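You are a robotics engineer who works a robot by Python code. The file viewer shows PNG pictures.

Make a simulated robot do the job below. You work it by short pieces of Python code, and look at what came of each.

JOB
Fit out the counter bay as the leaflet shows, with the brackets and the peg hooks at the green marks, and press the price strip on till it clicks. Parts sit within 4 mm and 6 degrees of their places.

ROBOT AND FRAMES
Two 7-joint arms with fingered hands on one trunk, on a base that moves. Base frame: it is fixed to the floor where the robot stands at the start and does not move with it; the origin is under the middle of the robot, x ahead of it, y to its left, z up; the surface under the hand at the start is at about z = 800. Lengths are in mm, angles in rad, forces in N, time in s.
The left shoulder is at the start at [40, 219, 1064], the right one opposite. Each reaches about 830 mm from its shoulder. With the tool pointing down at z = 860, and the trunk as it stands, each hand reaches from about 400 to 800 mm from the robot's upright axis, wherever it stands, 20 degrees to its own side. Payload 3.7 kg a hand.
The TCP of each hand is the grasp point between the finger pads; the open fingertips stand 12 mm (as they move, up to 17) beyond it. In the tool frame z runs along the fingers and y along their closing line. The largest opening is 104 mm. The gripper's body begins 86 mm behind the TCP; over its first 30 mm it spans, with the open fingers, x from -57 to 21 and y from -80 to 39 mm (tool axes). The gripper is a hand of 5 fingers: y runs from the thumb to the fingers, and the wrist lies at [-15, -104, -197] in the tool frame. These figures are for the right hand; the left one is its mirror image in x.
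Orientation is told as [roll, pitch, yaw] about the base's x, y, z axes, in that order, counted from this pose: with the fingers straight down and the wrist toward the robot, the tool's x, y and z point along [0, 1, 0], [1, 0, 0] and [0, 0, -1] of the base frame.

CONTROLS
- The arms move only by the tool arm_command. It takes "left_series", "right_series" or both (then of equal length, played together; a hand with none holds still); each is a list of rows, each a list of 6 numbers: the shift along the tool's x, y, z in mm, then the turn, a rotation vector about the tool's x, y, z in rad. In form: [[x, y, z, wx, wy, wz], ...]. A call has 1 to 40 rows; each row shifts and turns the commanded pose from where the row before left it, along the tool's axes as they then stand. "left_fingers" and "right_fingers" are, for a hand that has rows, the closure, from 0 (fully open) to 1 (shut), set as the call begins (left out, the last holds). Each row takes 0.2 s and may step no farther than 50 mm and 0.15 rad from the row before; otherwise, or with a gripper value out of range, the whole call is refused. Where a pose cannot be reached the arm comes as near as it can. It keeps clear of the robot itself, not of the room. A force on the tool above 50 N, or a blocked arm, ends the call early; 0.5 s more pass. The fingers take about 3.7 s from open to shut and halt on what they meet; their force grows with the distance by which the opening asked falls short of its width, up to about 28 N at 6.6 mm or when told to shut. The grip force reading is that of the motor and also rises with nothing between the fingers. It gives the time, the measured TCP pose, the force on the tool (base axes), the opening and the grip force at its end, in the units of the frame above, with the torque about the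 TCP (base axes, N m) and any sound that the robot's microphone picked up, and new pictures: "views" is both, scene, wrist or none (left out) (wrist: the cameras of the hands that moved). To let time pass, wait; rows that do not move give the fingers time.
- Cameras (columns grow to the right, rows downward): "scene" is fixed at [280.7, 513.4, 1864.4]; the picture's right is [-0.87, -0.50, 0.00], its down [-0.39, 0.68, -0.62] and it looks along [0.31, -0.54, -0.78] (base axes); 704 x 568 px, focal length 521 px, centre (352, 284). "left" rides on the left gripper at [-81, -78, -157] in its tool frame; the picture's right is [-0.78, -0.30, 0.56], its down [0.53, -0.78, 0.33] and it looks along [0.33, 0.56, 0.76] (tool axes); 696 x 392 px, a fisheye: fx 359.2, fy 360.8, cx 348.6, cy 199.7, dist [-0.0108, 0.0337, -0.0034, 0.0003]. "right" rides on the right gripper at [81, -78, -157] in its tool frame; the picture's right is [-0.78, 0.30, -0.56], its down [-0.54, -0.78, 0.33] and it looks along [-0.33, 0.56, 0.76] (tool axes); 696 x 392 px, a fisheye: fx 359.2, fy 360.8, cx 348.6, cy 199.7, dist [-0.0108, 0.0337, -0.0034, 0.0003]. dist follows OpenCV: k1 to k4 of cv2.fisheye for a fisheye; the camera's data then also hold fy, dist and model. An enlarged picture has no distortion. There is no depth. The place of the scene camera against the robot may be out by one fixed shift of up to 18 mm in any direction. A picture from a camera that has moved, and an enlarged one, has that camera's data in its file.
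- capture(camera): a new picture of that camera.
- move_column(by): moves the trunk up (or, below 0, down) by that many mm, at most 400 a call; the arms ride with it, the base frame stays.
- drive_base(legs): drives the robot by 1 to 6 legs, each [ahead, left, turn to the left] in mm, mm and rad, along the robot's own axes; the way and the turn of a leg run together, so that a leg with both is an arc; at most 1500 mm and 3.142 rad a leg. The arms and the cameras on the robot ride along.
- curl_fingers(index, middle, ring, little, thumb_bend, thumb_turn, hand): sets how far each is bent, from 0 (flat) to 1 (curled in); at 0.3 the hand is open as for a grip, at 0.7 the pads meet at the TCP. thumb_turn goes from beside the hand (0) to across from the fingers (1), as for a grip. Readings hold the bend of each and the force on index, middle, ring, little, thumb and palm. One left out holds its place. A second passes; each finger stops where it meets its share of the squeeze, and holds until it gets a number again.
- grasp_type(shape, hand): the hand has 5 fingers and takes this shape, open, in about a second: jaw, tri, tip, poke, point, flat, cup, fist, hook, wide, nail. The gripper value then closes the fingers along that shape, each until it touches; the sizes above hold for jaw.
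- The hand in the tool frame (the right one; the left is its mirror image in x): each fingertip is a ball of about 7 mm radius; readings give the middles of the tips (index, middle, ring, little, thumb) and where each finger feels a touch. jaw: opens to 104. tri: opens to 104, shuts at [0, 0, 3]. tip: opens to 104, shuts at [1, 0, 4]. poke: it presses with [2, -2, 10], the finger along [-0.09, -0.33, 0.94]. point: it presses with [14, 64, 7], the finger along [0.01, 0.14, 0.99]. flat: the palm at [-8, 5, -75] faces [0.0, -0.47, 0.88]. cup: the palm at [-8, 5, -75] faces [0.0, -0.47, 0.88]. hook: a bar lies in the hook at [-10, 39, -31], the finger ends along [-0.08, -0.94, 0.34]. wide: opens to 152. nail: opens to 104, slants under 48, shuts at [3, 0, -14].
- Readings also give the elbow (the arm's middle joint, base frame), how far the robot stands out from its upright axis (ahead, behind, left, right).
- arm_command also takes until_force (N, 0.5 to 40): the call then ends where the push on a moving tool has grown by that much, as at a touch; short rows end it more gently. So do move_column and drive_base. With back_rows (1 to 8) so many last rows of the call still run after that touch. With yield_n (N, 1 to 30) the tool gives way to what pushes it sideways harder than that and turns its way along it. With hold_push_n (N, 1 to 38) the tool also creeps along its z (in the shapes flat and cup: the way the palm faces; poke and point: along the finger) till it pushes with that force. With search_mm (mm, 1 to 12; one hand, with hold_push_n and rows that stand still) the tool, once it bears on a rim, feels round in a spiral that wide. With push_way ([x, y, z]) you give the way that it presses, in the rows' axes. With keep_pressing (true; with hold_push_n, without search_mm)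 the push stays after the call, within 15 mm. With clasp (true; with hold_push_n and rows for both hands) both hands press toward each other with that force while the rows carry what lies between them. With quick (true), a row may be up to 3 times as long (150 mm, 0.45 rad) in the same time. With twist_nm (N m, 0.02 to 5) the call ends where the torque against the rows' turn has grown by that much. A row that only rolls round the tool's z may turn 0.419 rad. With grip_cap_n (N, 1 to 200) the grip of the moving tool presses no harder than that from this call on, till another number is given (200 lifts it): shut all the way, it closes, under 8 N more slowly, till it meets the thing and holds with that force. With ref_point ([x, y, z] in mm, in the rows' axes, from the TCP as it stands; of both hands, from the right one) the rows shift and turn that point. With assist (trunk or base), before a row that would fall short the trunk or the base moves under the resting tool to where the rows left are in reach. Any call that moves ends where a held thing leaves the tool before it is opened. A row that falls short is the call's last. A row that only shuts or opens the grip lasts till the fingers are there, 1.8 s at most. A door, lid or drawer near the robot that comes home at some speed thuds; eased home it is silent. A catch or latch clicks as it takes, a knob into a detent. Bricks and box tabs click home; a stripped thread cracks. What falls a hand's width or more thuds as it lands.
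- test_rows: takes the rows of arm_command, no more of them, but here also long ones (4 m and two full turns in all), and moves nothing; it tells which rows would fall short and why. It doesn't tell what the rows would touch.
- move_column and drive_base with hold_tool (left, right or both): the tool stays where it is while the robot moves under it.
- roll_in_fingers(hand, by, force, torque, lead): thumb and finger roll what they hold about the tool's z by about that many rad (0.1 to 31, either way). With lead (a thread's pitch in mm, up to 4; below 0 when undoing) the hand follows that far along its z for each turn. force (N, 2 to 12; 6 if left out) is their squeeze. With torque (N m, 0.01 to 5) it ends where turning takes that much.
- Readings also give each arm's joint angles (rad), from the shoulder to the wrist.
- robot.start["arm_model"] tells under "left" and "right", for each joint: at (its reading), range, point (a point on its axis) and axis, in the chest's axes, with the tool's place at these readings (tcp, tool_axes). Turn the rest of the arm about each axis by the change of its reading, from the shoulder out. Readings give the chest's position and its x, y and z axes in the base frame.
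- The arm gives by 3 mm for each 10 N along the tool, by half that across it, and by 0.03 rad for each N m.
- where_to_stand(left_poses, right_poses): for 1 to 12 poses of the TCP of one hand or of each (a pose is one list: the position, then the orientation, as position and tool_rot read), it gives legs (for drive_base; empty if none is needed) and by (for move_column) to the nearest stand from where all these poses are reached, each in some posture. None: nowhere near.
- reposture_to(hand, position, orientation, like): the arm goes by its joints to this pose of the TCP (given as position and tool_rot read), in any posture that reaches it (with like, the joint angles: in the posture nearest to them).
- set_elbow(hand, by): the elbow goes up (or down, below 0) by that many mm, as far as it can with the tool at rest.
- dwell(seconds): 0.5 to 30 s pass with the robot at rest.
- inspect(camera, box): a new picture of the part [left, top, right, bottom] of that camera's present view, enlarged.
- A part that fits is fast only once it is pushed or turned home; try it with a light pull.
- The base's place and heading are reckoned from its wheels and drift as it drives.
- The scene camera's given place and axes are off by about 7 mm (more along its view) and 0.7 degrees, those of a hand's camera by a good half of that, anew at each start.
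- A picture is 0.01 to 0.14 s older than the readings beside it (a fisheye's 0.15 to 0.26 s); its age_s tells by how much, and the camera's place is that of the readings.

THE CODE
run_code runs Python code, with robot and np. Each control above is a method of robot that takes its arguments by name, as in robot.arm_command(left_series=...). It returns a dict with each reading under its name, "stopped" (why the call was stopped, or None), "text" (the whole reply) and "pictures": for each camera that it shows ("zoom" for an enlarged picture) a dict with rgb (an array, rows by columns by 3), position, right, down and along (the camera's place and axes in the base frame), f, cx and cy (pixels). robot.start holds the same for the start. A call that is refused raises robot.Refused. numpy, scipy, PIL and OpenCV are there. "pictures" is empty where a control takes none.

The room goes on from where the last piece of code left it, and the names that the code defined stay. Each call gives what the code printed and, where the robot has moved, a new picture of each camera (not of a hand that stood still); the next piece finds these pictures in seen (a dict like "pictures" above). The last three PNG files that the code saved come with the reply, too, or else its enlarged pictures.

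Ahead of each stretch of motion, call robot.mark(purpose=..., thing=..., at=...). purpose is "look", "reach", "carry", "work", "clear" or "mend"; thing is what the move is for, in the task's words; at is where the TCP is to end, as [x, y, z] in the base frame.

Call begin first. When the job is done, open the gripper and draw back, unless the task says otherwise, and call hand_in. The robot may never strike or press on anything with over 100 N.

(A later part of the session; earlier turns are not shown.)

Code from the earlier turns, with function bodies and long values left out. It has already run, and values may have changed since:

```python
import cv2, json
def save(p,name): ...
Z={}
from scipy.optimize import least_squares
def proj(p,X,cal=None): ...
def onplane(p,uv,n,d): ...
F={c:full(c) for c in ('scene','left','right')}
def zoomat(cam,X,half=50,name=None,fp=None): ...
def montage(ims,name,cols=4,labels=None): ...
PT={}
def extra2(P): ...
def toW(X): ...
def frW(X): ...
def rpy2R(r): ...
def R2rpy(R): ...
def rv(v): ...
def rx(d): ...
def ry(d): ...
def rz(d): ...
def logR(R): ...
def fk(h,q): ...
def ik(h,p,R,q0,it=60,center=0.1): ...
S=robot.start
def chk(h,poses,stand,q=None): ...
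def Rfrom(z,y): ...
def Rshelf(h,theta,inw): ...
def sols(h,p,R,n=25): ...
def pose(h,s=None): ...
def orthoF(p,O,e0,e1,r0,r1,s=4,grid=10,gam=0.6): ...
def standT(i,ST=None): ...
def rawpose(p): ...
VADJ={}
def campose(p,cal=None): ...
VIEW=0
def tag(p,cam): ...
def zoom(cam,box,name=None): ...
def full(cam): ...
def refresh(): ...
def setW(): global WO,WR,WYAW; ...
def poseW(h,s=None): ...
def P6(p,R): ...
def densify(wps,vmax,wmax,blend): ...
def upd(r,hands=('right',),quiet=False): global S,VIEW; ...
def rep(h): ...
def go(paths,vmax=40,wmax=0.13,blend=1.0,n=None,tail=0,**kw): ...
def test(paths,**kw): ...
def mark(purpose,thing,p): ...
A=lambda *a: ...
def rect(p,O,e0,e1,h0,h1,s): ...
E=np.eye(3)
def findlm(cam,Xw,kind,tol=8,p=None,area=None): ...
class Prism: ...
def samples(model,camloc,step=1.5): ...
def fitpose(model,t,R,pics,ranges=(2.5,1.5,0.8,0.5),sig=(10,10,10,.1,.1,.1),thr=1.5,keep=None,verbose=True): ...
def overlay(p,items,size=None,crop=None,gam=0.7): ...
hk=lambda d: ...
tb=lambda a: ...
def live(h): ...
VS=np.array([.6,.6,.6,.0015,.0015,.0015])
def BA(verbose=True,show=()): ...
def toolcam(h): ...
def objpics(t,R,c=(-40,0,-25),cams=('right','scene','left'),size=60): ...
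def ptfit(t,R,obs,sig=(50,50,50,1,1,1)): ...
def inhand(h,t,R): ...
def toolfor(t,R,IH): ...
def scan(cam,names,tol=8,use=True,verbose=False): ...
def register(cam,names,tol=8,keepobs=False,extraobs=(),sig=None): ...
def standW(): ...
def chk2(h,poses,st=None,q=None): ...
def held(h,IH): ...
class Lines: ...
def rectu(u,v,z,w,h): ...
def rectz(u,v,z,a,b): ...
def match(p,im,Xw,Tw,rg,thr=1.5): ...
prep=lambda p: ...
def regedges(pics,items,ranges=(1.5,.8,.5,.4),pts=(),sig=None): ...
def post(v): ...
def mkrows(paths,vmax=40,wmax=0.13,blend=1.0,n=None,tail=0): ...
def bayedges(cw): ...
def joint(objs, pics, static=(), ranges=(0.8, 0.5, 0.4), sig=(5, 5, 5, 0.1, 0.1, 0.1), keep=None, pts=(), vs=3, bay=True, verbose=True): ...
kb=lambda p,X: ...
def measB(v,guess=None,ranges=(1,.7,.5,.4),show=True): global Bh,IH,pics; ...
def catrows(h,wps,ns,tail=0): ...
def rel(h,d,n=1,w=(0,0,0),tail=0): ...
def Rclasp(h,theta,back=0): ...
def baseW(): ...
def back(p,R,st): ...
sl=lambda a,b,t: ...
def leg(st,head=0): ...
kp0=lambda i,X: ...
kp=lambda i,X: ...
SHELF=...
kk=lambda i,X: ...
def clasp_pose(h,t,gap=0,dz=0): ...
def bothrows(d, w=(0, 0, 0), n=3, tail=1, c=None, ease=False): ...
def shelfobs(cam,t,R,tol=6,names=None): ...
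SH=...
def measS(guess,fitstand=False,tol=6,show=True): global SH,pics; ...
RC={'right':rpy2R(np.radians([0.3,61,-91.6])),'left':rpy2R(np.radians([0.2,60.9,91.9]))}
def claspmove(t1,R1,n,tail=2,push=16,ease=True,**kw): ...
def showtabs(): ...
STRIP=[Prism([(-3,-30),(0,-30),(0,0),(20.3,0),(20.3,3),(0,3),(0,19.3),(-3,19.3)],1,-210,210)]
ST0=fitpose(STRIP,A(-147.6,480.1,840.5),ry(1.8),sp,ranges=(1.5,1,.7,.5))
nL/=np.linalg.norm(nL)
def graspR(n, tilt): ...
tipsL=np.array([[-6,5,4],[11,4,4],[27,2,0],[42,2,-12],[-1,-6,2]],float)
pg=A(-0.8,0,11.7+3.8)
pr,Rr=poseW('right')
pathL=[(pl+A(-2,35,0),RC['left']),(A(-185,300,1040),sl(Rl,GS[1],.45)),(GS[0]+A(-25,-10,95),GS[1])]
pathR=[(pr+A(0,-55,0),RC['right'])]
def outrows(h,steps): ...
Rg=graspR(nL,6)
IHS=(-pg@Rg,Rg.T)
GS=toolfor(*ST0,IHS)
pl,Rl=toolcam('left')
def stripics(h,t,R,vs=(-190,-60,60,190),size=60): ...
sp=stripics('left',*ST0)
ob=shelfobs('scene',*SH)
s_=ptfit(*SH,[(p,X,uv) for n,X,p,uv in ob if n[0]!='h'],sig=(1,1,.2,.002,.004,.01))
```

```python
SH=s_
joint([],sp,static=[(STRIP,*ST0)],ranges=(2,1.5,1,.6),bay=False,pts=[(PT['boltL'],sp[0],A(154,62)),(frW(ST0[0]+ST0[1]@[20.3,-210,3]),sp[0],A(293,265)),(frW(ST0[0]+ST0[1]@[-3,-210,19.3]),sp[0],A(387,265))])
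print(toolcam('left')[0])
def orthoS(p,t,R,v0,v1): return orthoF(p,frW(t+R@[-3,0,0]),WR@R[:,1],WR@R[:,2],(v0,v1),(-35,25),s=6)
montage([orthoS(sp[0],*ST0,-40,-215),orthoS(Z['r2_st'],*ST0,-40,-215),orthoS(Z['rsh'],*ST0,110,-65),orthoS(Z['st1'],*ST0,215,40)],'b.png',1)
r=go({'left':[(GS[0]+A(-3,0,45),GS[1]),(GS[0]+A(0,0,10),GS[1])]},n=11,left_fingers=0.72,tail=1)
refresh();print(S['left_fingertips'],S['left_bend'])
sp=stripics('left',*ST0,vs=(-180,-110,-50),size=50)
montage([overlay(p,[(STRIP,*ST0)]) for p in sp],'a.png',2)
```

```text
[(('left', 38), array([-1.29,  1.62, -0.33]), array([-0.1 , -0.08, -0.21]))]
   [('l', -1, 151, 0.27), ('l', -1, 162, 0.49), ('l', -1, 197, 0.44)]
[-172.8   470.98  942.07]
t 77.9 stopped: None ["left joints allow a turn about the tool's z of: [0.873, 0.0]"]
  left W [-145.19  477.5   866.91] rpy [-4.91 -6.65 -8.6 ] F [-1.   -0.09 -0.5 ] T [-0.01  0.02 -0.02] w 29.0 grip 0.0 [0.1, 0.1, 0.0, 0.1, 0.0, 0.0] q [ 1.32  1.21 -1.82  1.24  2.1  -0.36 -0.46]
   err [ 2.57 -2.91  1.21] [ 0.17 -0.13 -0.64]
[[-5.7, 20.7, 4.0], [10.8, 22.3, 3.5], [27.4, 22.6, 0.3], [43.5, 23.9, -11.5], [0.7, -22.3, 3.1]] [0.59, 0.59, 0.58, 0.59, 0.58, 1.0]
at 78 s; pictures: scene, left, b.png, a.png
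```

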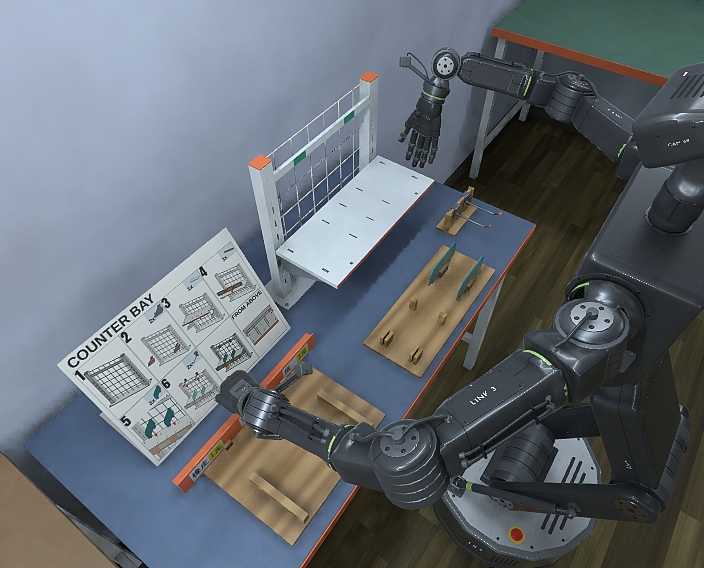

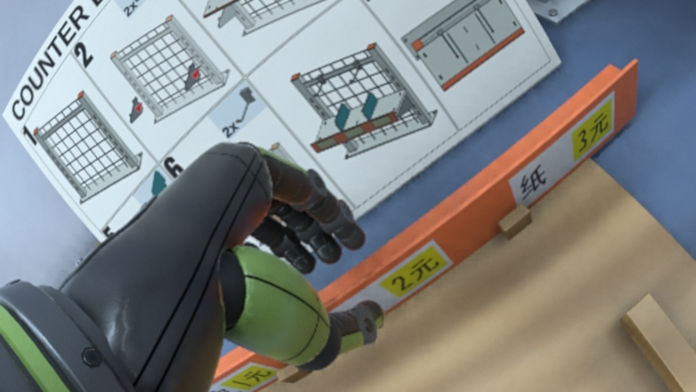

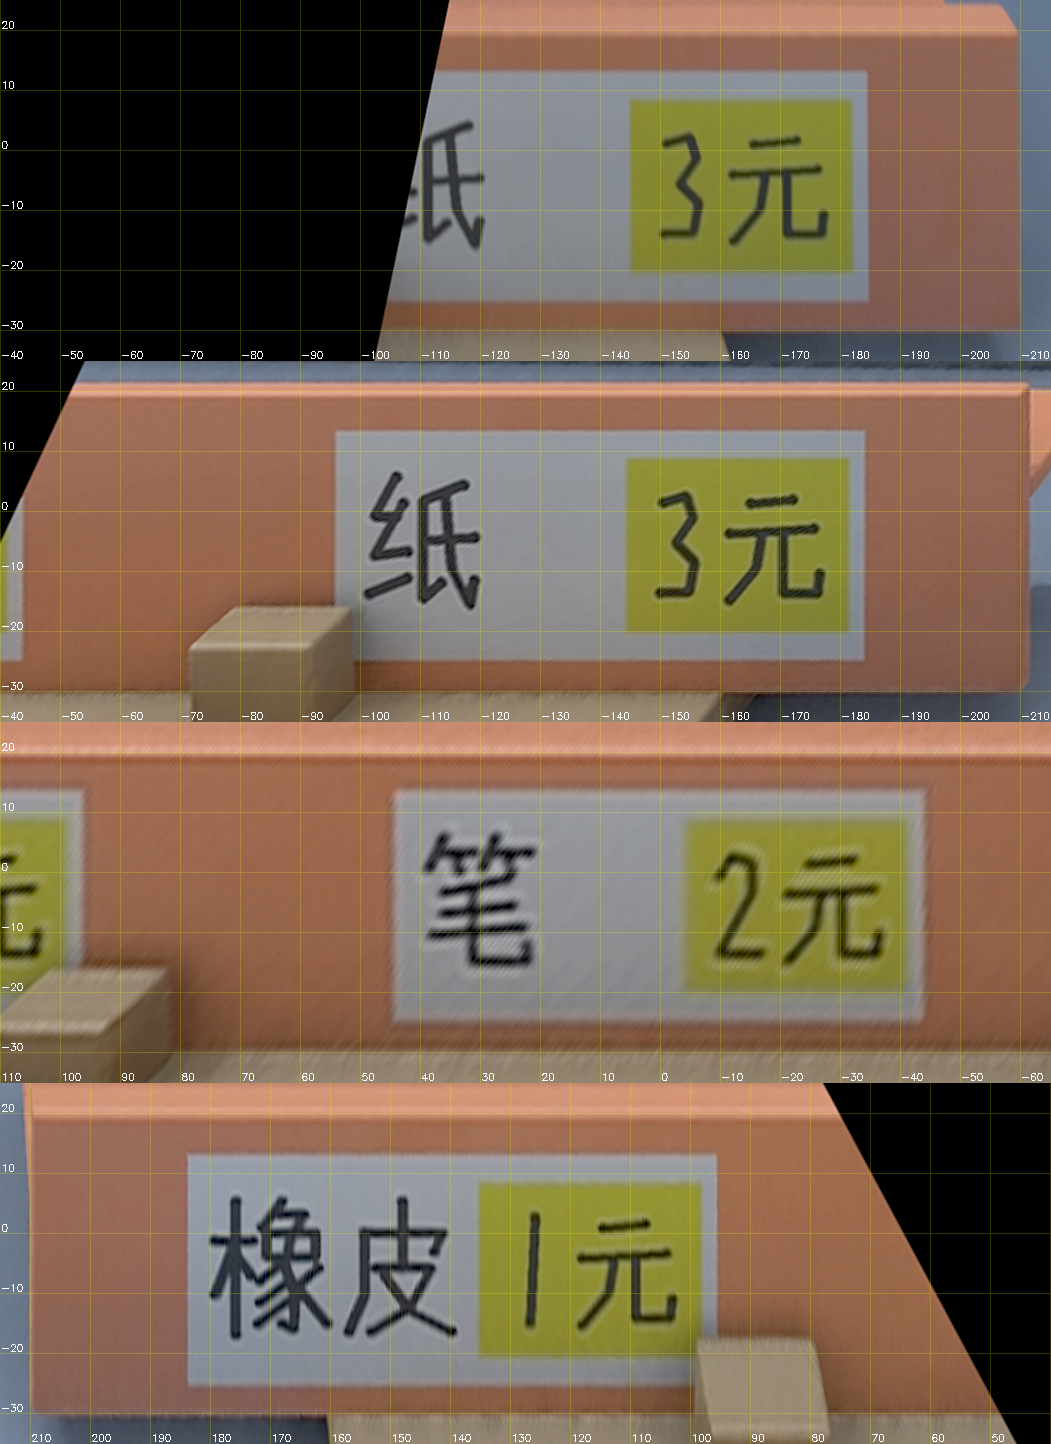

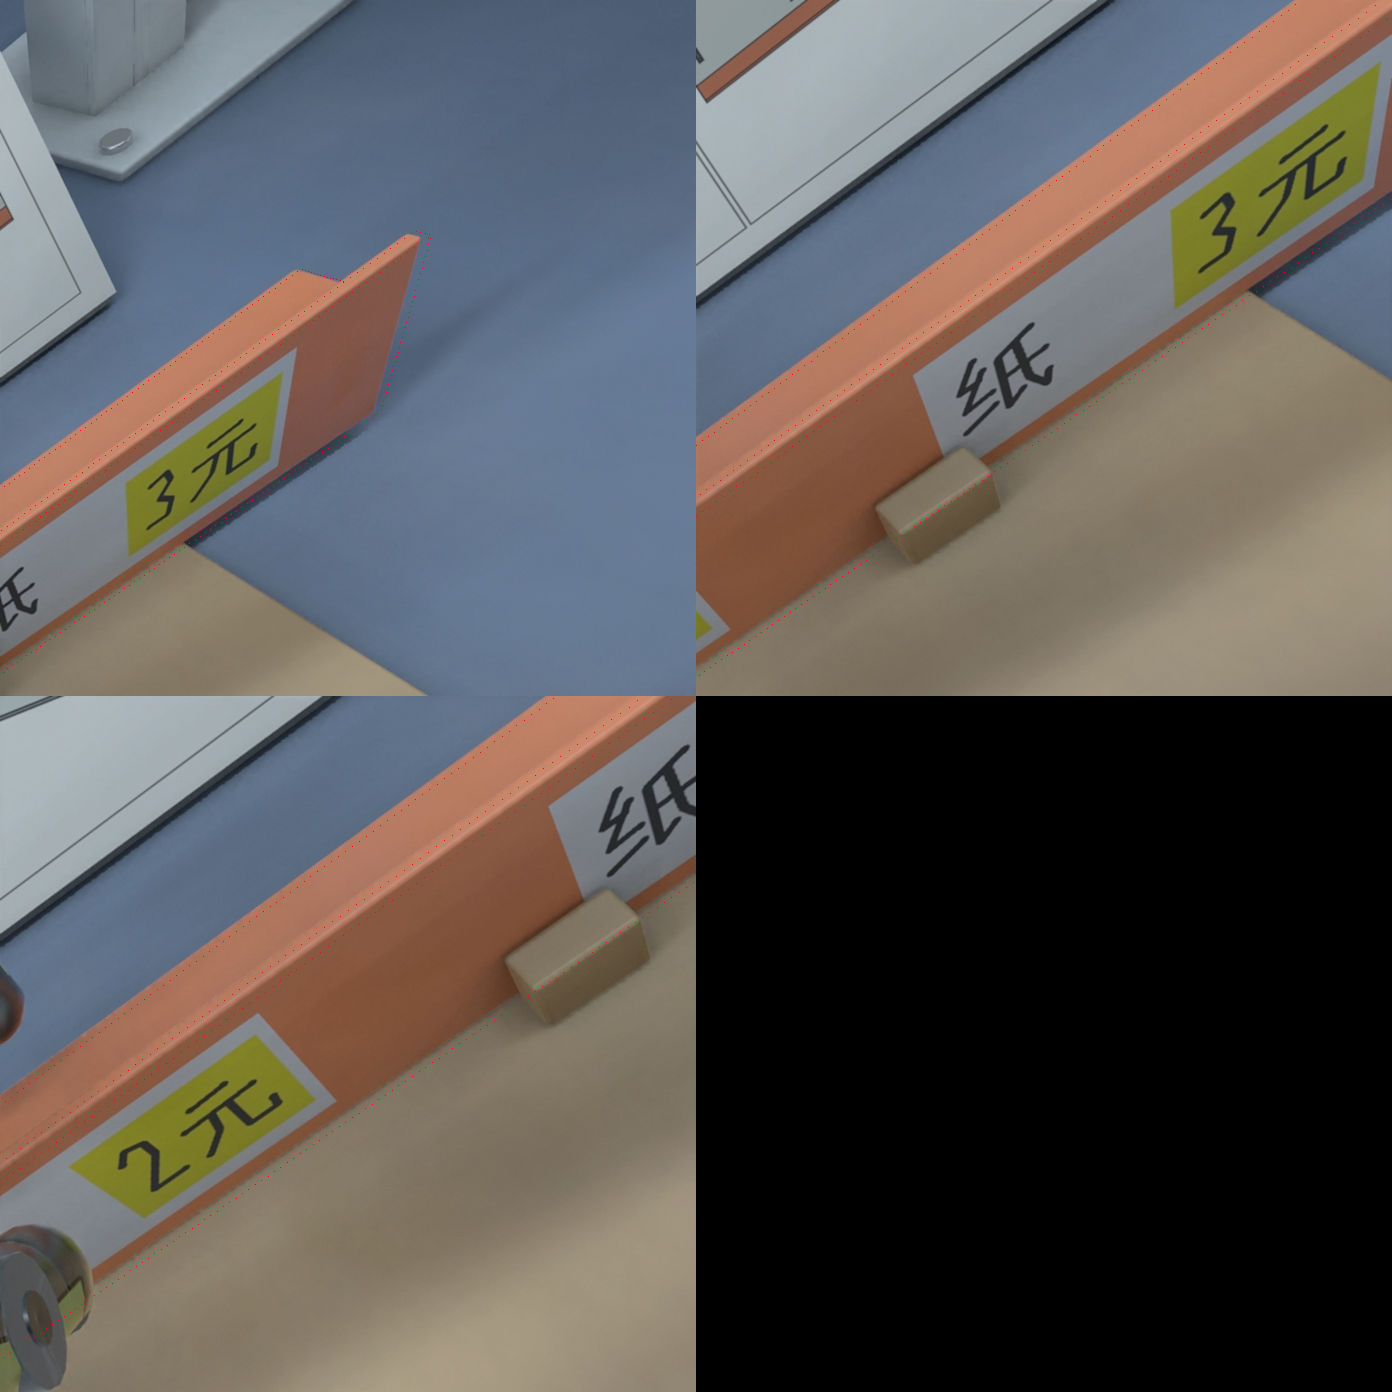

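```python
class FaceLines(Lines): pass
STRIP=[STRIP[0],Lines([rectu(-3.15,c,-5.85,88,38.3) for c in(-140,0,140)]+[rectu(-3.15,c-23.05,-5.8,37.1,28.8) for c in(-140,0,140)])]
sP=lambda X,T=None:frW((T or ST0)[0]+(T or ST0)[1]@np.array(X,float))
joint([],sp,static=[(STRIP,*ST0)],ranges=(.3,1,.6,.5),bay=False,pts=[(PT['boltL'],sp[0],A(116,139)),(sP([20.3,-210,3]),sp[0],A(295,269)),(sP([-3,-210,19.3]),sp[0],A(420,237)),(sP([-3.1,-96,13.3]),sp[2],A(548,109)),(sP([-3.1,-44,13.3]),sp[2],A(258,317)),(sP([-3.1,-44,-25]),sp[2],A(336,405)),(sP([-3.1,-4.5,8.6]),sp[2],A(70,470))])
p,R=toolcam('left');print(p-GS[0],np.degrees(logR(R@GS[1].T)))
# where the fingertips really are, by the camera
z=zoomat('left',frW(p+R@[10,20,4]),60);im=overlay(z,[(STRIP,*ST0)])
def drawtips(im,z,h,p,R):
    for t in S[h+'_fingertips']:
        X=frW(p+R@np.array(t));c,_=campose(z);d=X-c;d/=np.linalg.norm(d);e=np.cross(d,[0,0,1]);e/=np.linalg.norm(e);g=np.cross(d,e)
        a=np.linspace(0,2*np.pi,60);cv2.polylines(im,[proj(z,X+7*(np.cos(a)[:,None]*e+np.sin(a)[:,None]*g)).astype(np.int32)],True,(0,255,255),1)
    return im
montage([drawtips(im,z,'left',p,R),overlay(sp[1],[(STRIP,*ST0)])],'a.png',2)
```

```text
[(('left', 39), array([-1.24,  1.75, -2.56]), array([-0.03,  0.09, -0.23]))]
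   [('l', -1, 248, 0.51), ('l', -1, 302, 0.54), ('l', -1, 270, 0.56)]
[-0.41 -0.25 12.37] [ 0.1  -0.15 -0.43]
at 78 s; pictures: a.png
```

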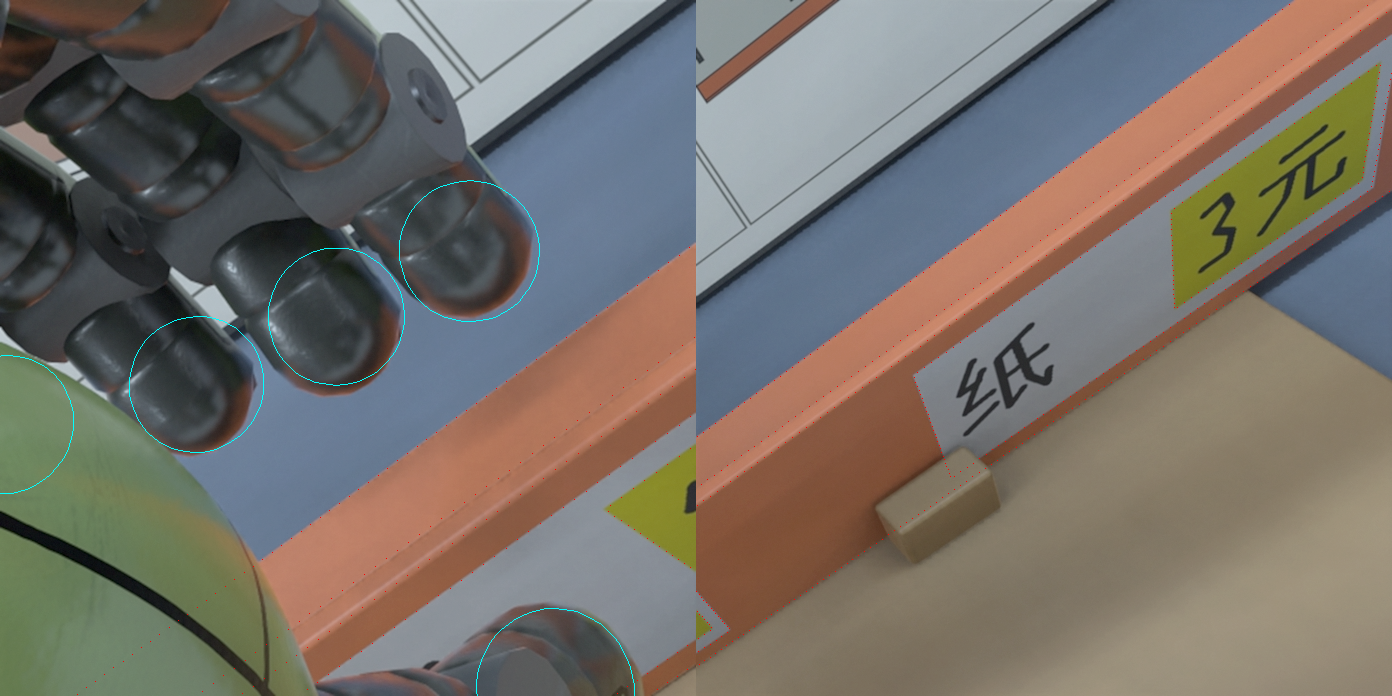

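```python
GS2=(GS[0]+A(-0.5,0,0.6),GS[1])
r=upd(robot.arm_command(left_series=catrows('left',[GS2],[2],tail=5),left_fingers=1.0),('left',))
print(S['left_fingertips'],S.get('left_touch'),S.get('left_mean force'))
refresh()
sp=stripics('left',*ST0,vs=(-180,-50),size=50)+stripics('scene',*ST0,vs=(-180,180),size=50)
montage([overlay(p,[(STRIP,*ST0)]) for p in sp],'a.png',2)
```

```text
t 80.2 stopped: None ["left joints allow a turn about the tool's z of: [0.873, 0.0]"]
  left W [-146.32  479.11  857.31] rpy [-4.97 -6.53 -7.97] F [-0.04  0.5  -0.2 ] T [-0.06 -0.04 -0.02] w 0.1 grip 28.2 [19.0, 5.6, 3.7, 0.0, 27.4, 0.0] q [ 1.28  1.2  -1.81  1.22  2.12 -0.34 -0.48]
[[-5.9, 4.2, 4.8], [10.9, 2.3, 3.3], [26.7, 0.5, 0.2], [43.0, 1.7, -11.9], [0.0, -8.0, 3.5]] [[-6.9, -0.3, 3.5], [10.8, -2.7, 2.5], [26.6, -3.7, 0.3], None, [-0.3, -4.2, 2.8]] [0.79, 0.07, 0.16]
at 80 s; pictures: scene, left, a.png
```

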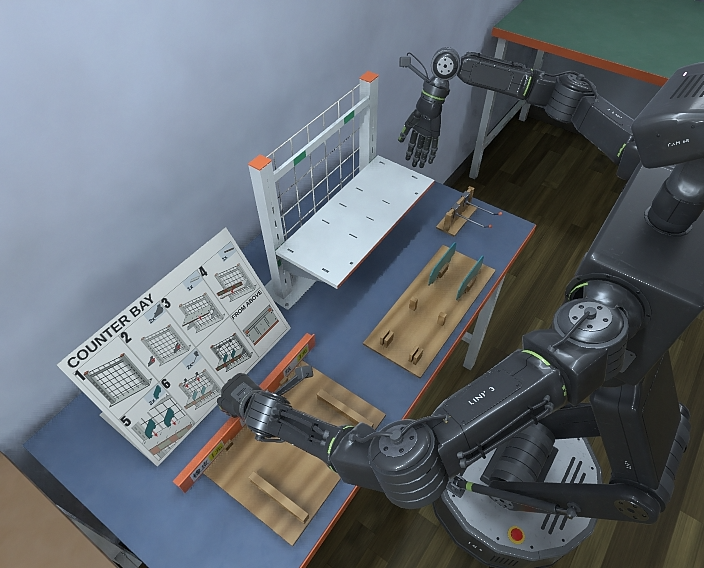

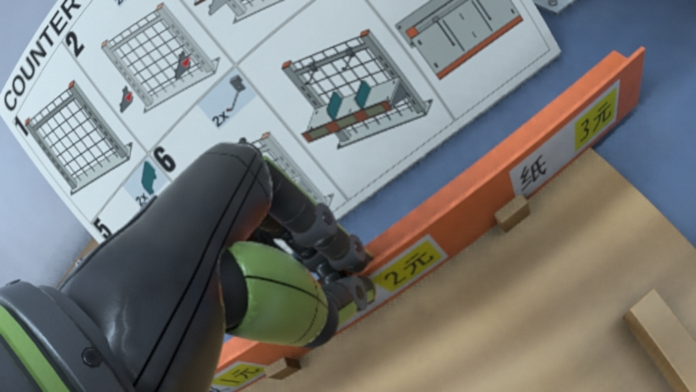

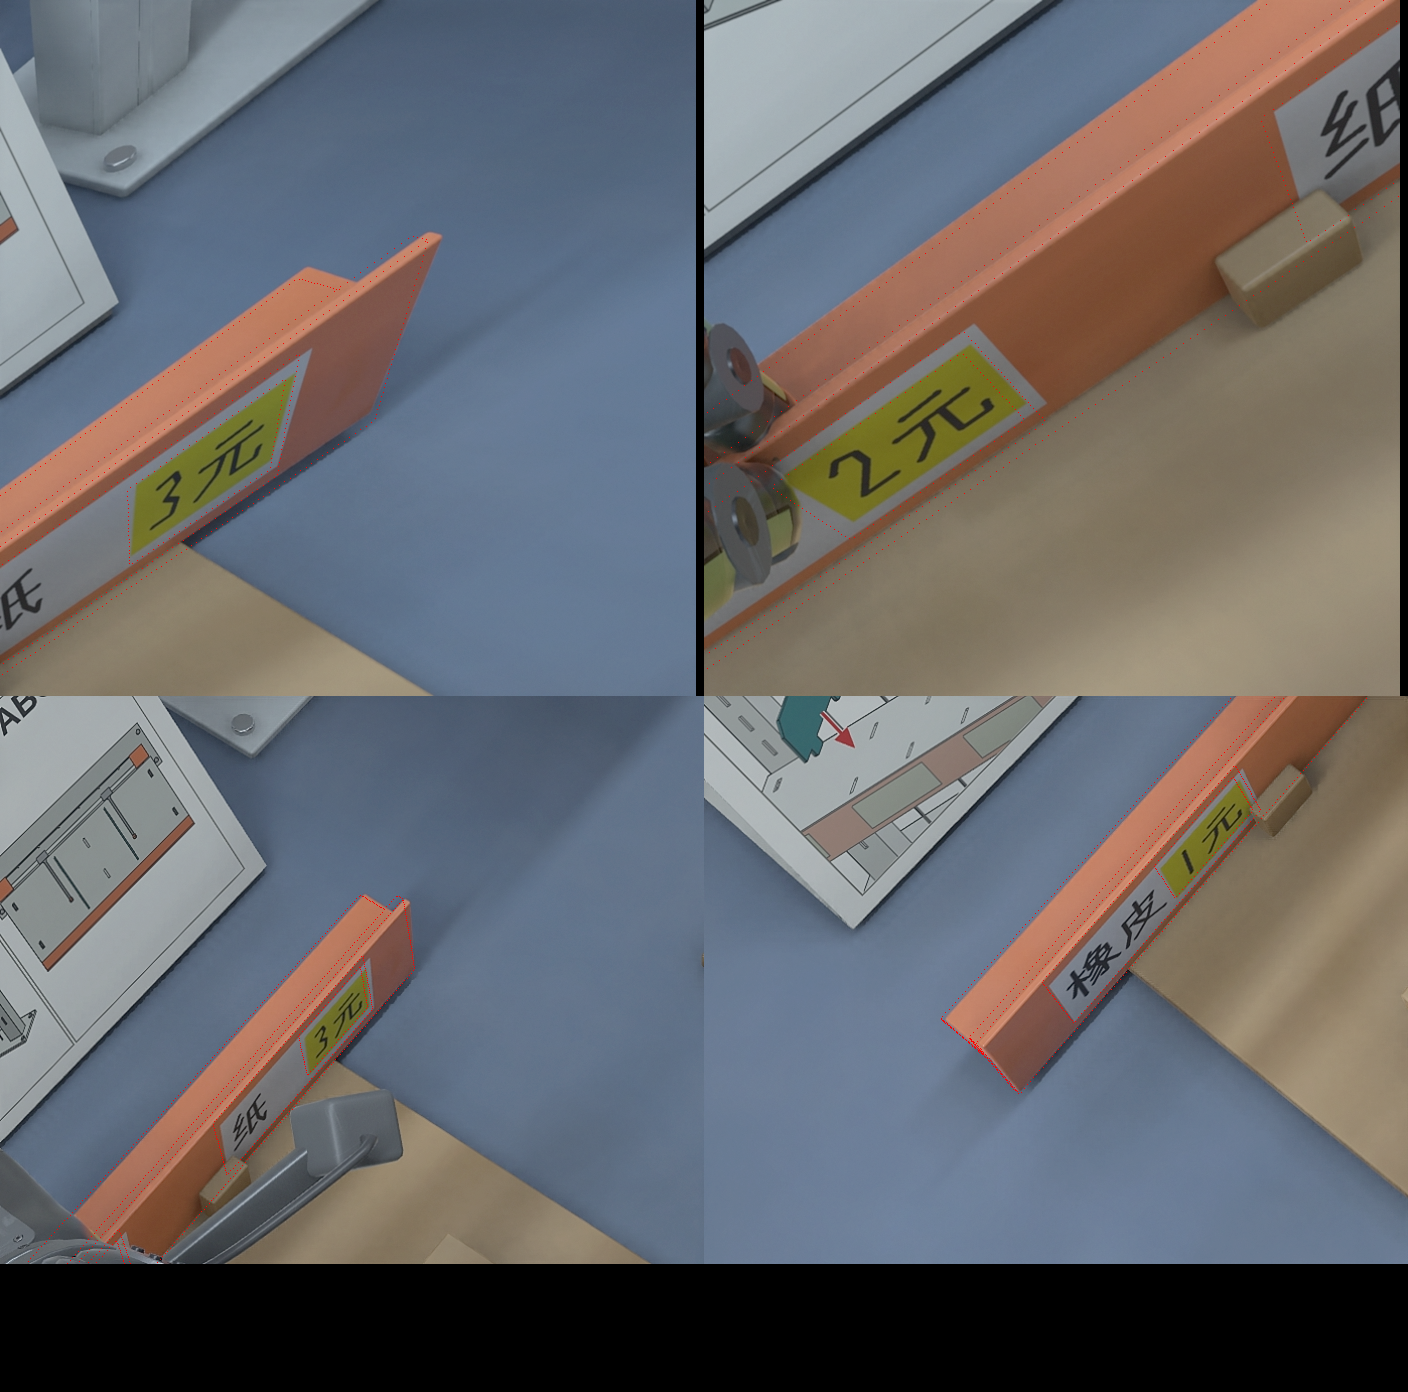

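```python
STF=(SH[0]+SH[1]@[-146.6,0,0],SH[1]);print(STF[0])
mark('carry','price strip',toolfor(*STF,IHS)[0])
p,R=poseW('left')
r=go({'left':[(p+A(0,0,55),R),(p+A(-65,-25,125),R)]},vmax=28,blend=0.7)
refresh()
g=held('left',IHS)
sp=stripics('left',*g,vs=(-180,-50),size=50)+stripics('scene',*g,vs=(-180,180),size=50)
montage([overlay(p,[(STRIP,*g)]) for p in sp],'a.png',2)
```

```text
[-177.82   -0.75  994.6 ]
t 82.3 stopped: None ["left joints allow a turn about the tool's z of: [2.618, -3.142]"]
  left W [-211.54  453.95  980.63] rpy [-4.8  -6.65 -8.14] F [ 0.28  0.23 -1.4 ] T [-0.02 -0.   -0.02] w 0.1 grip 28.4 [18.9, 5.4, 3.8, 0.0, 27.9, 0.1] q [ 1.62  1.53 -1.82  1.72  1.58 -0.61  0.06]
   err [-0.22 -0.16 -1.68] [ 0.15 -0.14 -0.15]
at 82 s; pictures: scene, left, a.png
```

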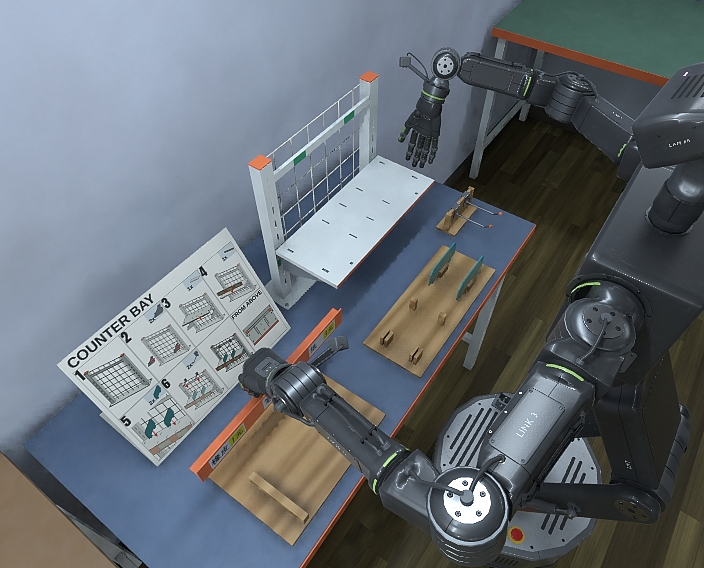

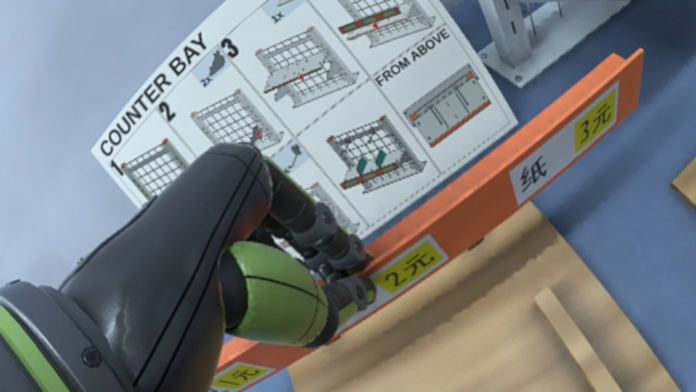

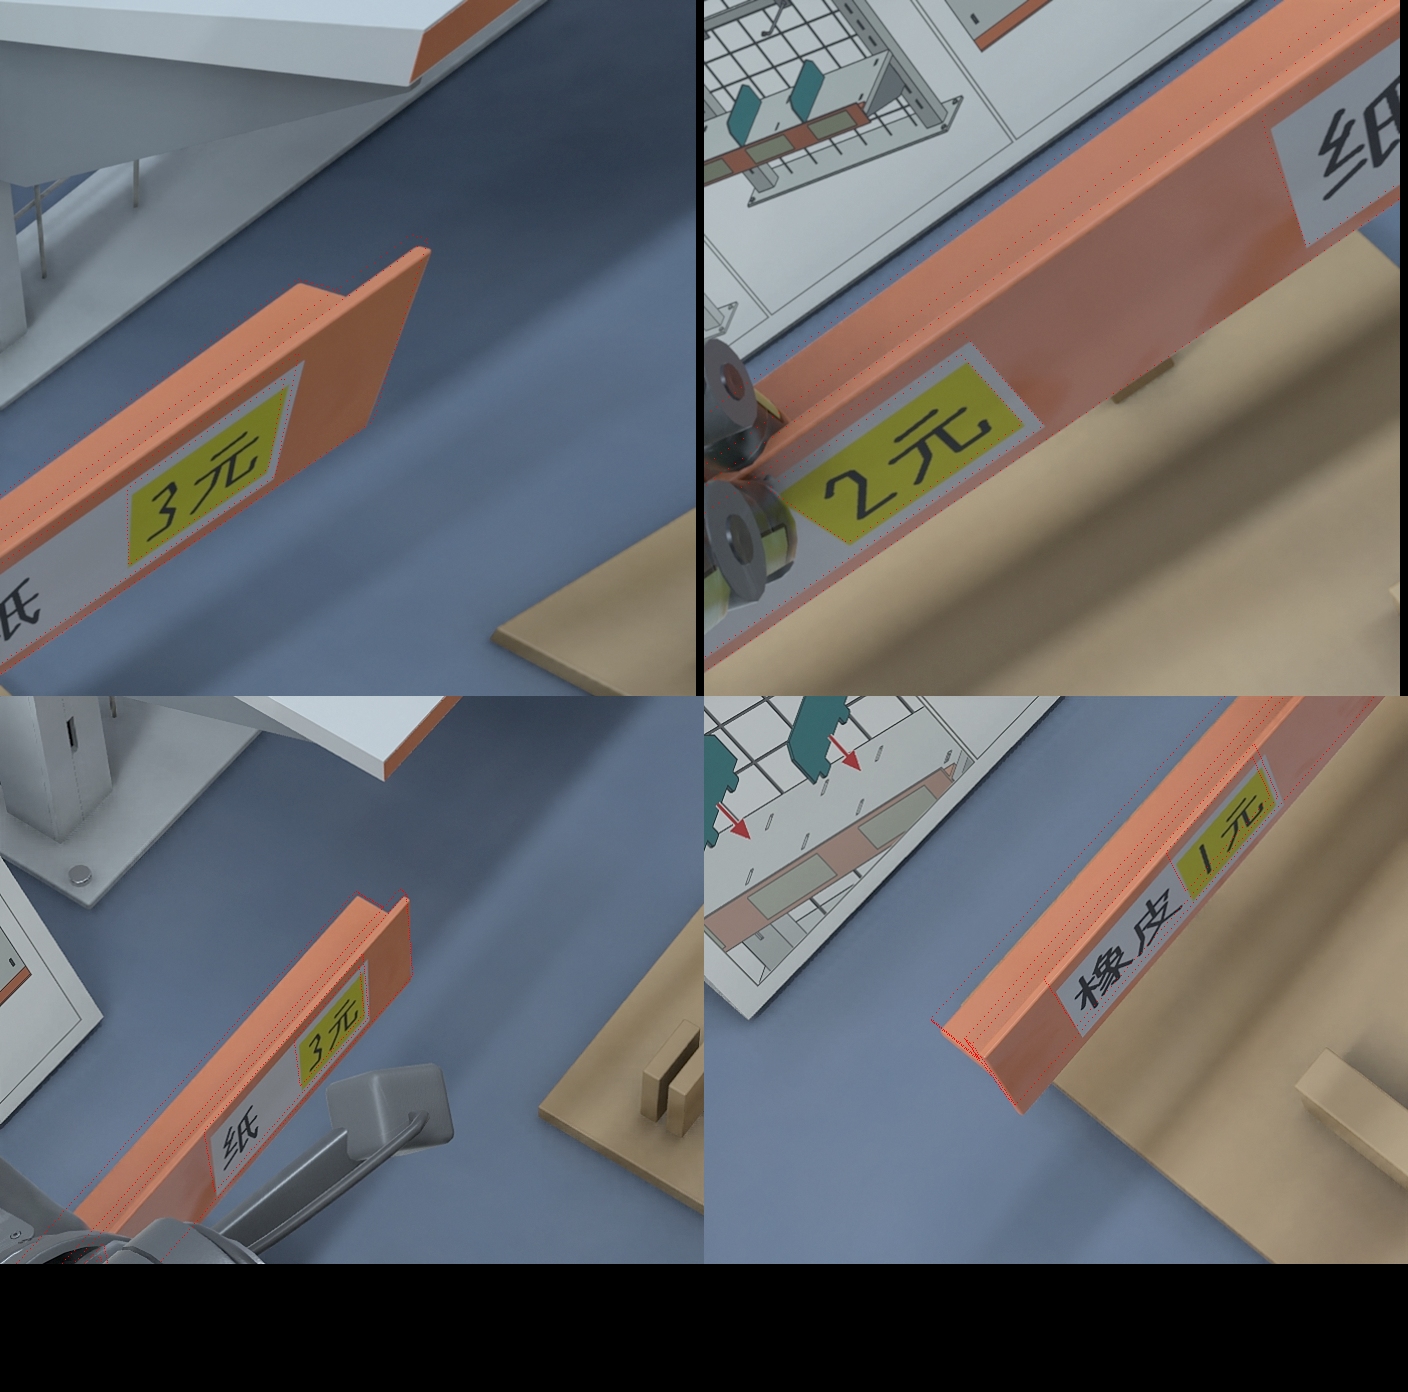

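```python
def ptjoint(t,R,obs,stat=(),sig=(5,5,5,.1,.1,.1),vs=3):
    keys=sorted({(p['cam'],p['view']) for p in [o[0] for o in obs]+[o[1] for o in stat] if p['cam']!='scene'})
    sg=np.concatenate([np.array(sig,float)]+[VS*[vs,vs,vs,1.5,1.5,1.5]]*len(keys))
    def res(x):
        for i,k in enumerate(keys): VADJ[k]=x[6+6*i:12+6*i]
        return np.concatenate([proj(p,frW(t+x[:3]+rv(x[3:6])@R@np.array(X,float)))-np.array(uv) for p,X,uv in obs]+[(proj(p,X)-uv)*2 for X,p,uv in stat]+[x/sg])
    s=least_squares(res,np.concatenate([np.zeros(6)]+[VADJ.get(k,np.zeros(6)) for k in keys]),loss='soft_l1',f_scale=2);res(s.x);print('pt res',abs(s.fun[:-len(sg)]).max().round(1))
    return t+s.x[:3],rv(s.x[3:6])@R
cT=lambda v:(-3,v,19.3);cB=lambda v:(-3,v,-30);cF=lambda v:(20.3,v,3)
st=[(PT['boltL'],zoomat('left',PT['boltL'],40),None)]
stat=[(frW(SH[0]+SH[1]@[-146.2,210,0]),sp[0],A(424,31))]
Sh=ptjoint(*g,[(sp[0],cT(-210),(431,249)),(sp[0],cB(-210),(368,426)),(sp[0],cF(-210),(301,282)),(sp[1],(-3.1,-44,13.3),(267,342)),(sp[1],(-3.1,-44,-25),(340,426)),(sp[1],(-3.1,-96,13.3),(566,128)),(sp[2],cT(-210),(410,203)),(sp[2],cF(-210),(357,199)),(sp[2],cB(-210),(412,280)),(sp[3],cF(210),(236,336)),(sp[3],cB(210),(319,419))],stat)
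ks=lambda p,X:(abs(X[:,1])>12)&((X[:,1]<0)|(p['cam']!='left'))&((X[:,1]<-60)|(X[:,1]>70)|(p['cam']!='scene'))
Sh,=joint([(STRIP,*Sh)],sp,static=[(SHELF,*SH)],keep=ks,pts=stat,ranges=(1,.6,.5));IHS=inhand('left',*Sh)
pre=toolfor(STF[0]+A(-22,0,24),STF[1],IHS)
p,R=toolcam('left')
r=go({'left':[(A(-222,380,1030),pre[1]),(A(-220,100,1036),pre[1]),pre]},vmax=36,tail=3)
refresh()
g=held('left',IHS)
sp=stripics('left',*g,vs=(-180,-50),size=50)+stripics('scene',*g,vs=(-180,180),size=50)+stripics('right',*g,vs=(-140,40),size=40)
montage([overlay(p,[(STRIP,*g)]) for p in sp],'a.png',2)
```

```text
pt res 3.5
obj [-214.44  455.63  965.81] [ 0.71 -0.87  0.44] moved [-1.62  0.44  2.67] [ 0.64 -0.01  0.16]
   [(('left', 41), array([-0.76,  0.76, -2.18]), array([-0.35, -0.09, -0.31]))]
   [('l', 0, 251, 0.26), ('l', -1, 80, 0.73), ('l', 0, 224, 0.28), ('s', 0, 343, 0.24), ('s', 0, 367, 0.25)]
t 86.7 stopped: None ["left joints allow a turn about the tool's z of: [3.84, -1.92]"]
  left W [-198.3    -2.37 1036.06] rpy [-5.94 -6.65 -8.37] F [-0.41  0.06 -1.1 ] T [-0.02 -0.    0.02] w 0.1 grip 27.4 [17.5, 5.6, 2.8, 0.0, 26.0, 0.0] q [ 1.68  0.45 -1.72  1.96  0.86 -1.25  1.57]
   err [ 0.29 -1.85  2.01] [-0.4  -0.28 -0.41]
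at 87 s; pictures: scene, left
```

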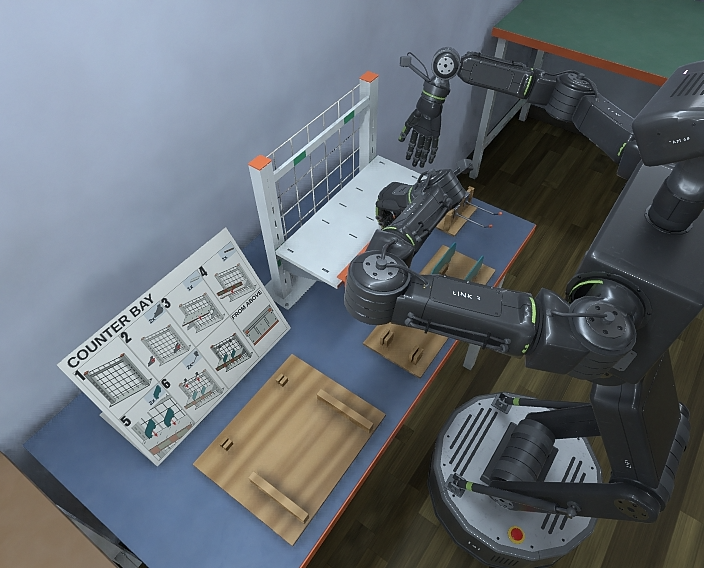

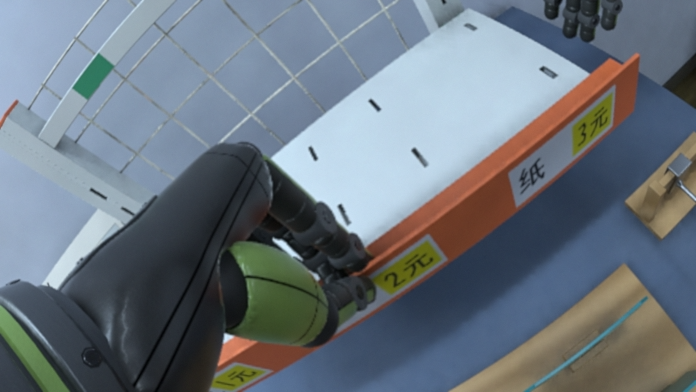

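```python
DS=['pR','pL','d3B','d3F','d2B','d2F','d1B','d1F']
def regshelf(h,names=DS,tol=8,extra=()):
    ob=shelfobs(h,*SH,tol=tol,names=names);pts=[(frW(SH[0]+SH[1]@X),p,uv) for n,X,p,uv in ob]+list(extra);key=(h,VIEW)
    def res(x):
        VADJ[key]=x;return np.concatenate([(proj(p,X)-uv)/.4 for X,p,uv in pts]+[x/(VS*[4,4,4,1.5,1.5,1.5])])
    s=least_squares(res,np.zeros(6),x_scale=VS,loss='soft_l1',f_scale=3);res(s.x);print('regshelf',h,[o[0] for o in ob],s.x[:3],np.degrees(s.x[3:]),(abs(s.fun[:-6]).max()*.4).round(2) if pts else None)
    return pts
def measT(rg=(1.5,1,.6,.5),rcam=True):
    global Sh,IHS,sp
    refresh();pts=regshelf('left');regshelf('right')
    g=held('left',IHS);sp=stripics('left',*g,vs=(-180,-50),size=50)
    Sh=fitpose(STRIP,*g,sp,ranges=rg,keep=lambda i,X:X[:,1]<-12);IHS=inhand('left',*Sh)
    for v in(-140,0,140): print('  strip-goal',v,((Sh[0]+Sh[1]@[11.9,v,0])-(STF[0]+STF[1]@[11.9,v,0])),'plate foot',((Sh[0]+Sh[1]@[0,v,-25])-(STF[0]+STF[1]@[0,v,-25]))[0].round(2))
    sp=sp+stripics('right',*Sh,vs=(-140,140),size=30)
    montage([overlay(p,[(STRIP[:1],*Sh),(SHELF,*SH)]) for p in sp],'a.png',2)
measT()
save(F['right'],'b.png')
```

```text
regshelf left ['d3B', 'd3F', 'd2B', 'd2F'] [-1.41 -2.82 -1.23] [-0.32 -0.32 -0.18] 0.36
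regshelf right ['pR', 'd3B', 'd3F', 'd2B', 'd2F', 'd1B', 'd1F'] [-3.78  1.49  0.  ] [-0.09  0.3  -0.33] 0.74
fit t [-197.79   -1.78 1021.79] rpy [ 1.23 -0.28  0.67] moved [ 0.16  0.49 -0.37] [1.31 0.72 0.6 ] [('left', 248, 0.26), ('left', 229, 0.5)]
  strip-goal -140 [-18.55  -0.87  24.2 ] plate foot -18.71
  strip-goal 0 [-19.98  -0.91  27.12] plate foot -20.14
  strip-goal 140 [-21.41  -0.95  30.04] plate foot -21.57
at 87 s; pictures: a.png, b.png
```

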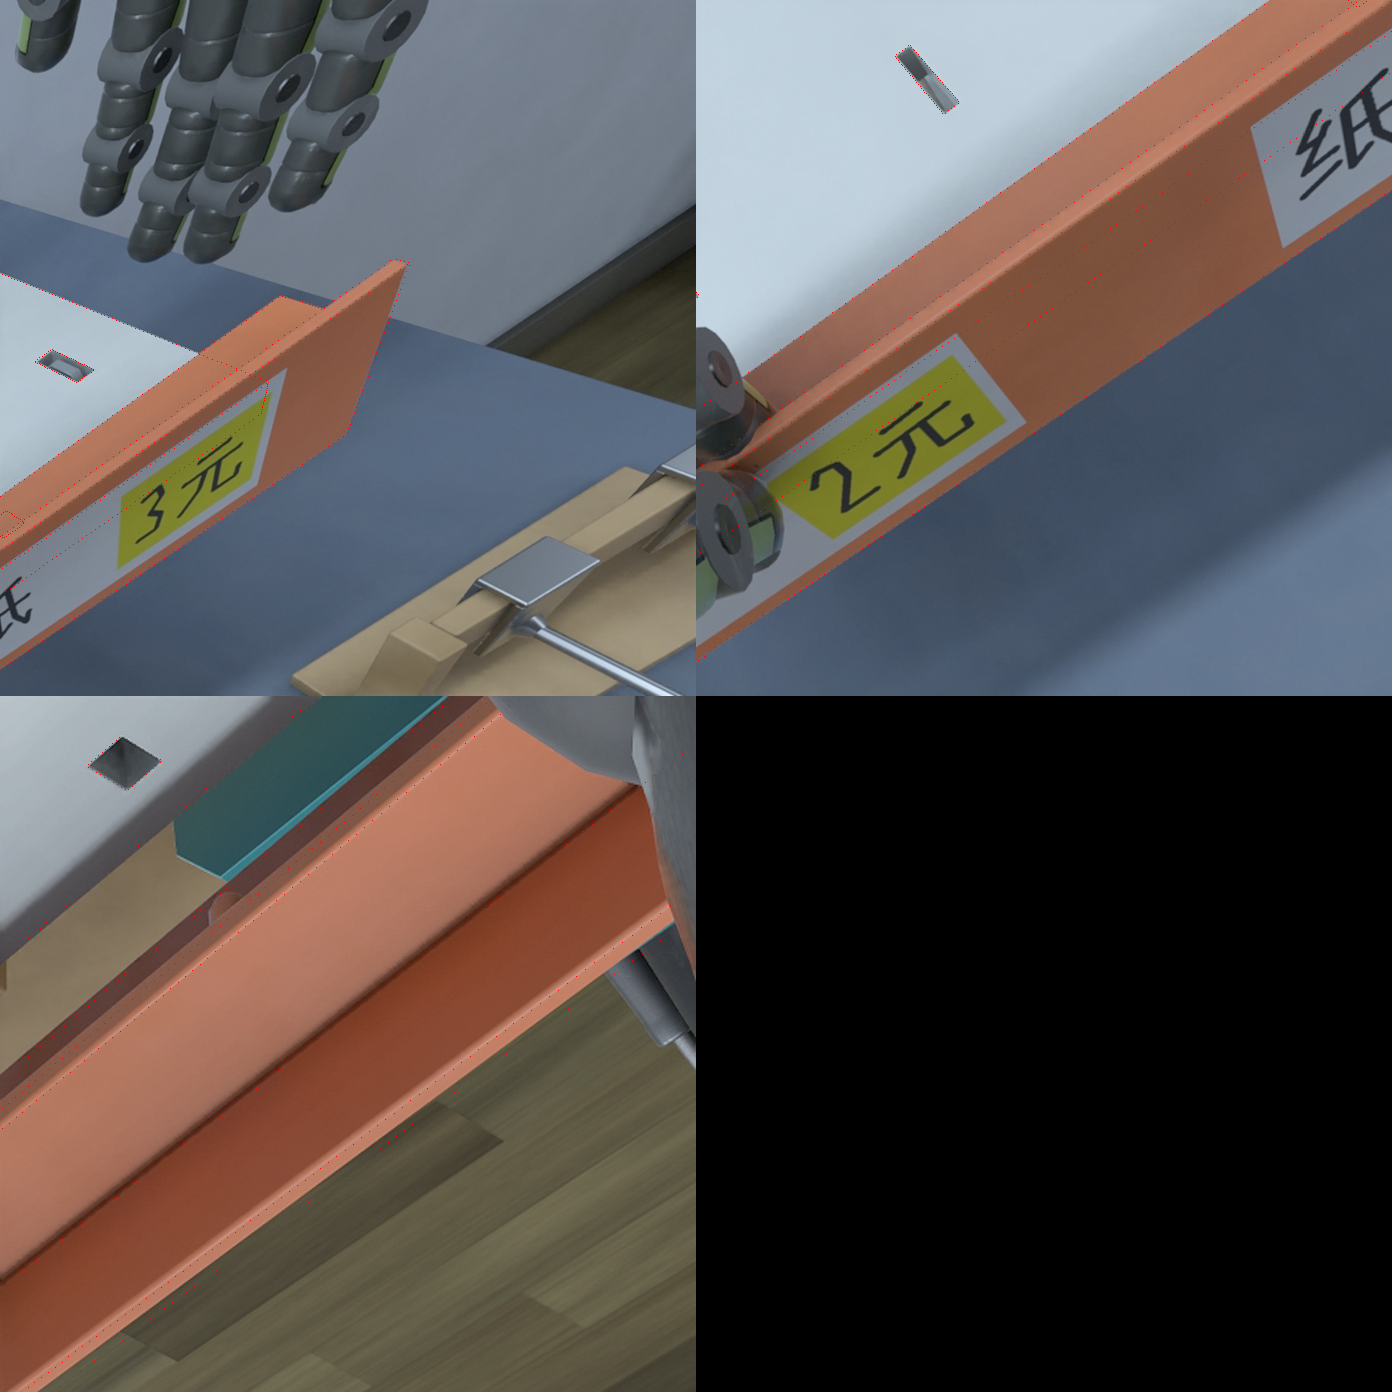

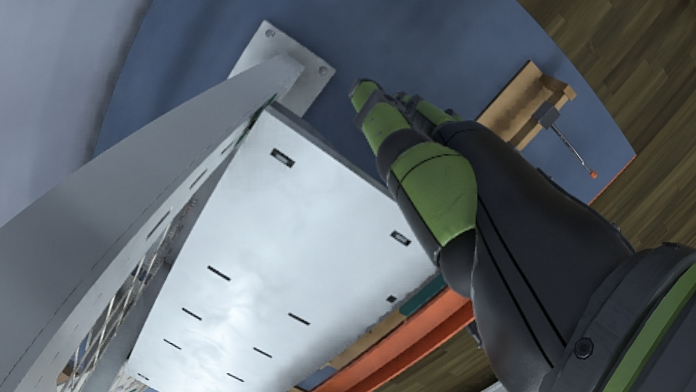

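```python
SHV=[Lines([[(27.5,-210,0),(-125,-210,0)],[(27.5,-210,0),(27.5,210,0)]]+[rectz(a,b,0,16.8,5.9) for a in(0,-100) for b in(-190,190)]+[rectz(a,b,0,22,4.1) for a in(-9.8,-89.8) for b in(-70,0,70)])]
def measT(rg=(1.5,1,.6,.5)):
    global Sh,IHS,sp
    refresh();pts=regshelf('left')+regshelf('right')
    g=held('left',IHS);sp=stripics('left',*g,vs=(-180,-50),size=50)
    Sh=fitpose(STRIP,*g,sp,ranges=rg,keep=lambda i,X:X[:,1]<-12)
    sp=sp+stripics('right',*Sh,vs=(-135,-40),size=40)
    ex=[z for z in(zoomat('left',frW([0,90,1150]),70),zoomat('left',frW([-30,-170,996]),60),zoomat('right',frW([-80,-190,996]),90)) if z]
    def ks(p,X):
        if any(p is e for e in ex): return np.zeros(len(X),bool)
        return (X[:,1]<-15)&((p['cam']=='left')|((X[:,0]>-3.05)&(X[:,1]>-175)))
    Sh,=joint([(STRIP,*Sh)],sp+ex,static=[(SHV,*SH)],keep=ks,pts=pts*2,ranges=(1.5,1,.6,.5),vs=5)
    IHS=inhand('left',*Sh)
    for v in(-140,0,140): print('  strip-goal',v,((Sh[0]+Sh[1]@[11.9,v,-10])-(STF[0]+STF[1]@[11.9,v,-10])),'plate foot',((Sh[0]+Sh[1]@[0,v,-25])-(STF[0]+STF[1]@[0,v,-25]))[0].round(2))
    montage([overlay(p,[(STRIP[:1],*Sh),(SHELF,*SH)]) for p in sp],'a.png',2)
measT()
def onlocal(p,uv,T,ax,val):
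    n=T[1][:,ax];X=toW(onplane(p,uv,WR@n,val+n@T[0]+(WR@n)@WO));return (X-T[0])@T[1]
z=zoomat('right',frW(Sh[0]+Sh[1]@[12,-140,-9]),30)
a=np.linspace(0,2*np.pi,16,endpoint=False)
PIN=lambda L,r=3:[Prism(np.c_[11.9+r*np.cos(a),-140+r*np.sin(a)],2,-L,0)]
montage([overlay(z,[(PIN(L),*Sh)],500,(Sh[0]+Sh[1]@[12,-140,-9],110),gam=.5) for L in(9,11)],'b.png',2)
```

```text
regshelf left ['d3B', 'd3F', 'd2B', 'd2F'] [-1.56 -2.92 -1.13] [-0.34 -0.29 -0.17] 0.32
regshelf right ['pR', 'd3B', 'd3F', 'd2B', 'd2F', 'd1B', 'd1F'] [-3.83  1.48 -0.03] [-0.08  0.3  -0.34] 0.65
fit t [-197.65   -1.74 1021.77] rpy [ 1.23 -0.27  0.66] moved [ 0.03 -0.   -0.02] [-0.   -0.03 -0.01] [('left', 250, 0.26), ('left', 225, 0.38)]
obj [-197.2    -1.93 1020.89] [ 1.09 -0.    0.62] moved [ 0.45 -0.19 -0.88] [-0.14  0.27 -0.04]
   [(('left', 42), array([-1.22, -2.93, -1.15]), array([-0.34, -0.36, -0.19])), (('right', 42), array([-3.78,  1.75, -0.6 ]), array([ 0.  ,  0.3 , -0.36]))]
   [('l', 0, 249, 0.47), ('l', -1, 53, 0.21), ('l', 0, 217, 0.71), ('l', -1, 32, 0.76), ('r', 0, 191, 0.45), ('r', 0, 168, 0.41), ('r', -1, 22, 0.44), ('l', -1, 16, 0.18), ('l', -1, 87, 0.53), ('l', -1, 37, 1.05), ('r', -1, 99, 0.36), ('r', -1, 25, 1.19)]
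  strip-goal -140 [-18.21  -0.85  23.6 ] plate foot -18.38
  strip-goal 0 [-19.5   -0.89  26.16] plate foot -19.67
  strip-goal 140 [-20.78  -0.92  28.72] plate foot -20.95
at 87 s; pictures: a.png, b.png
```

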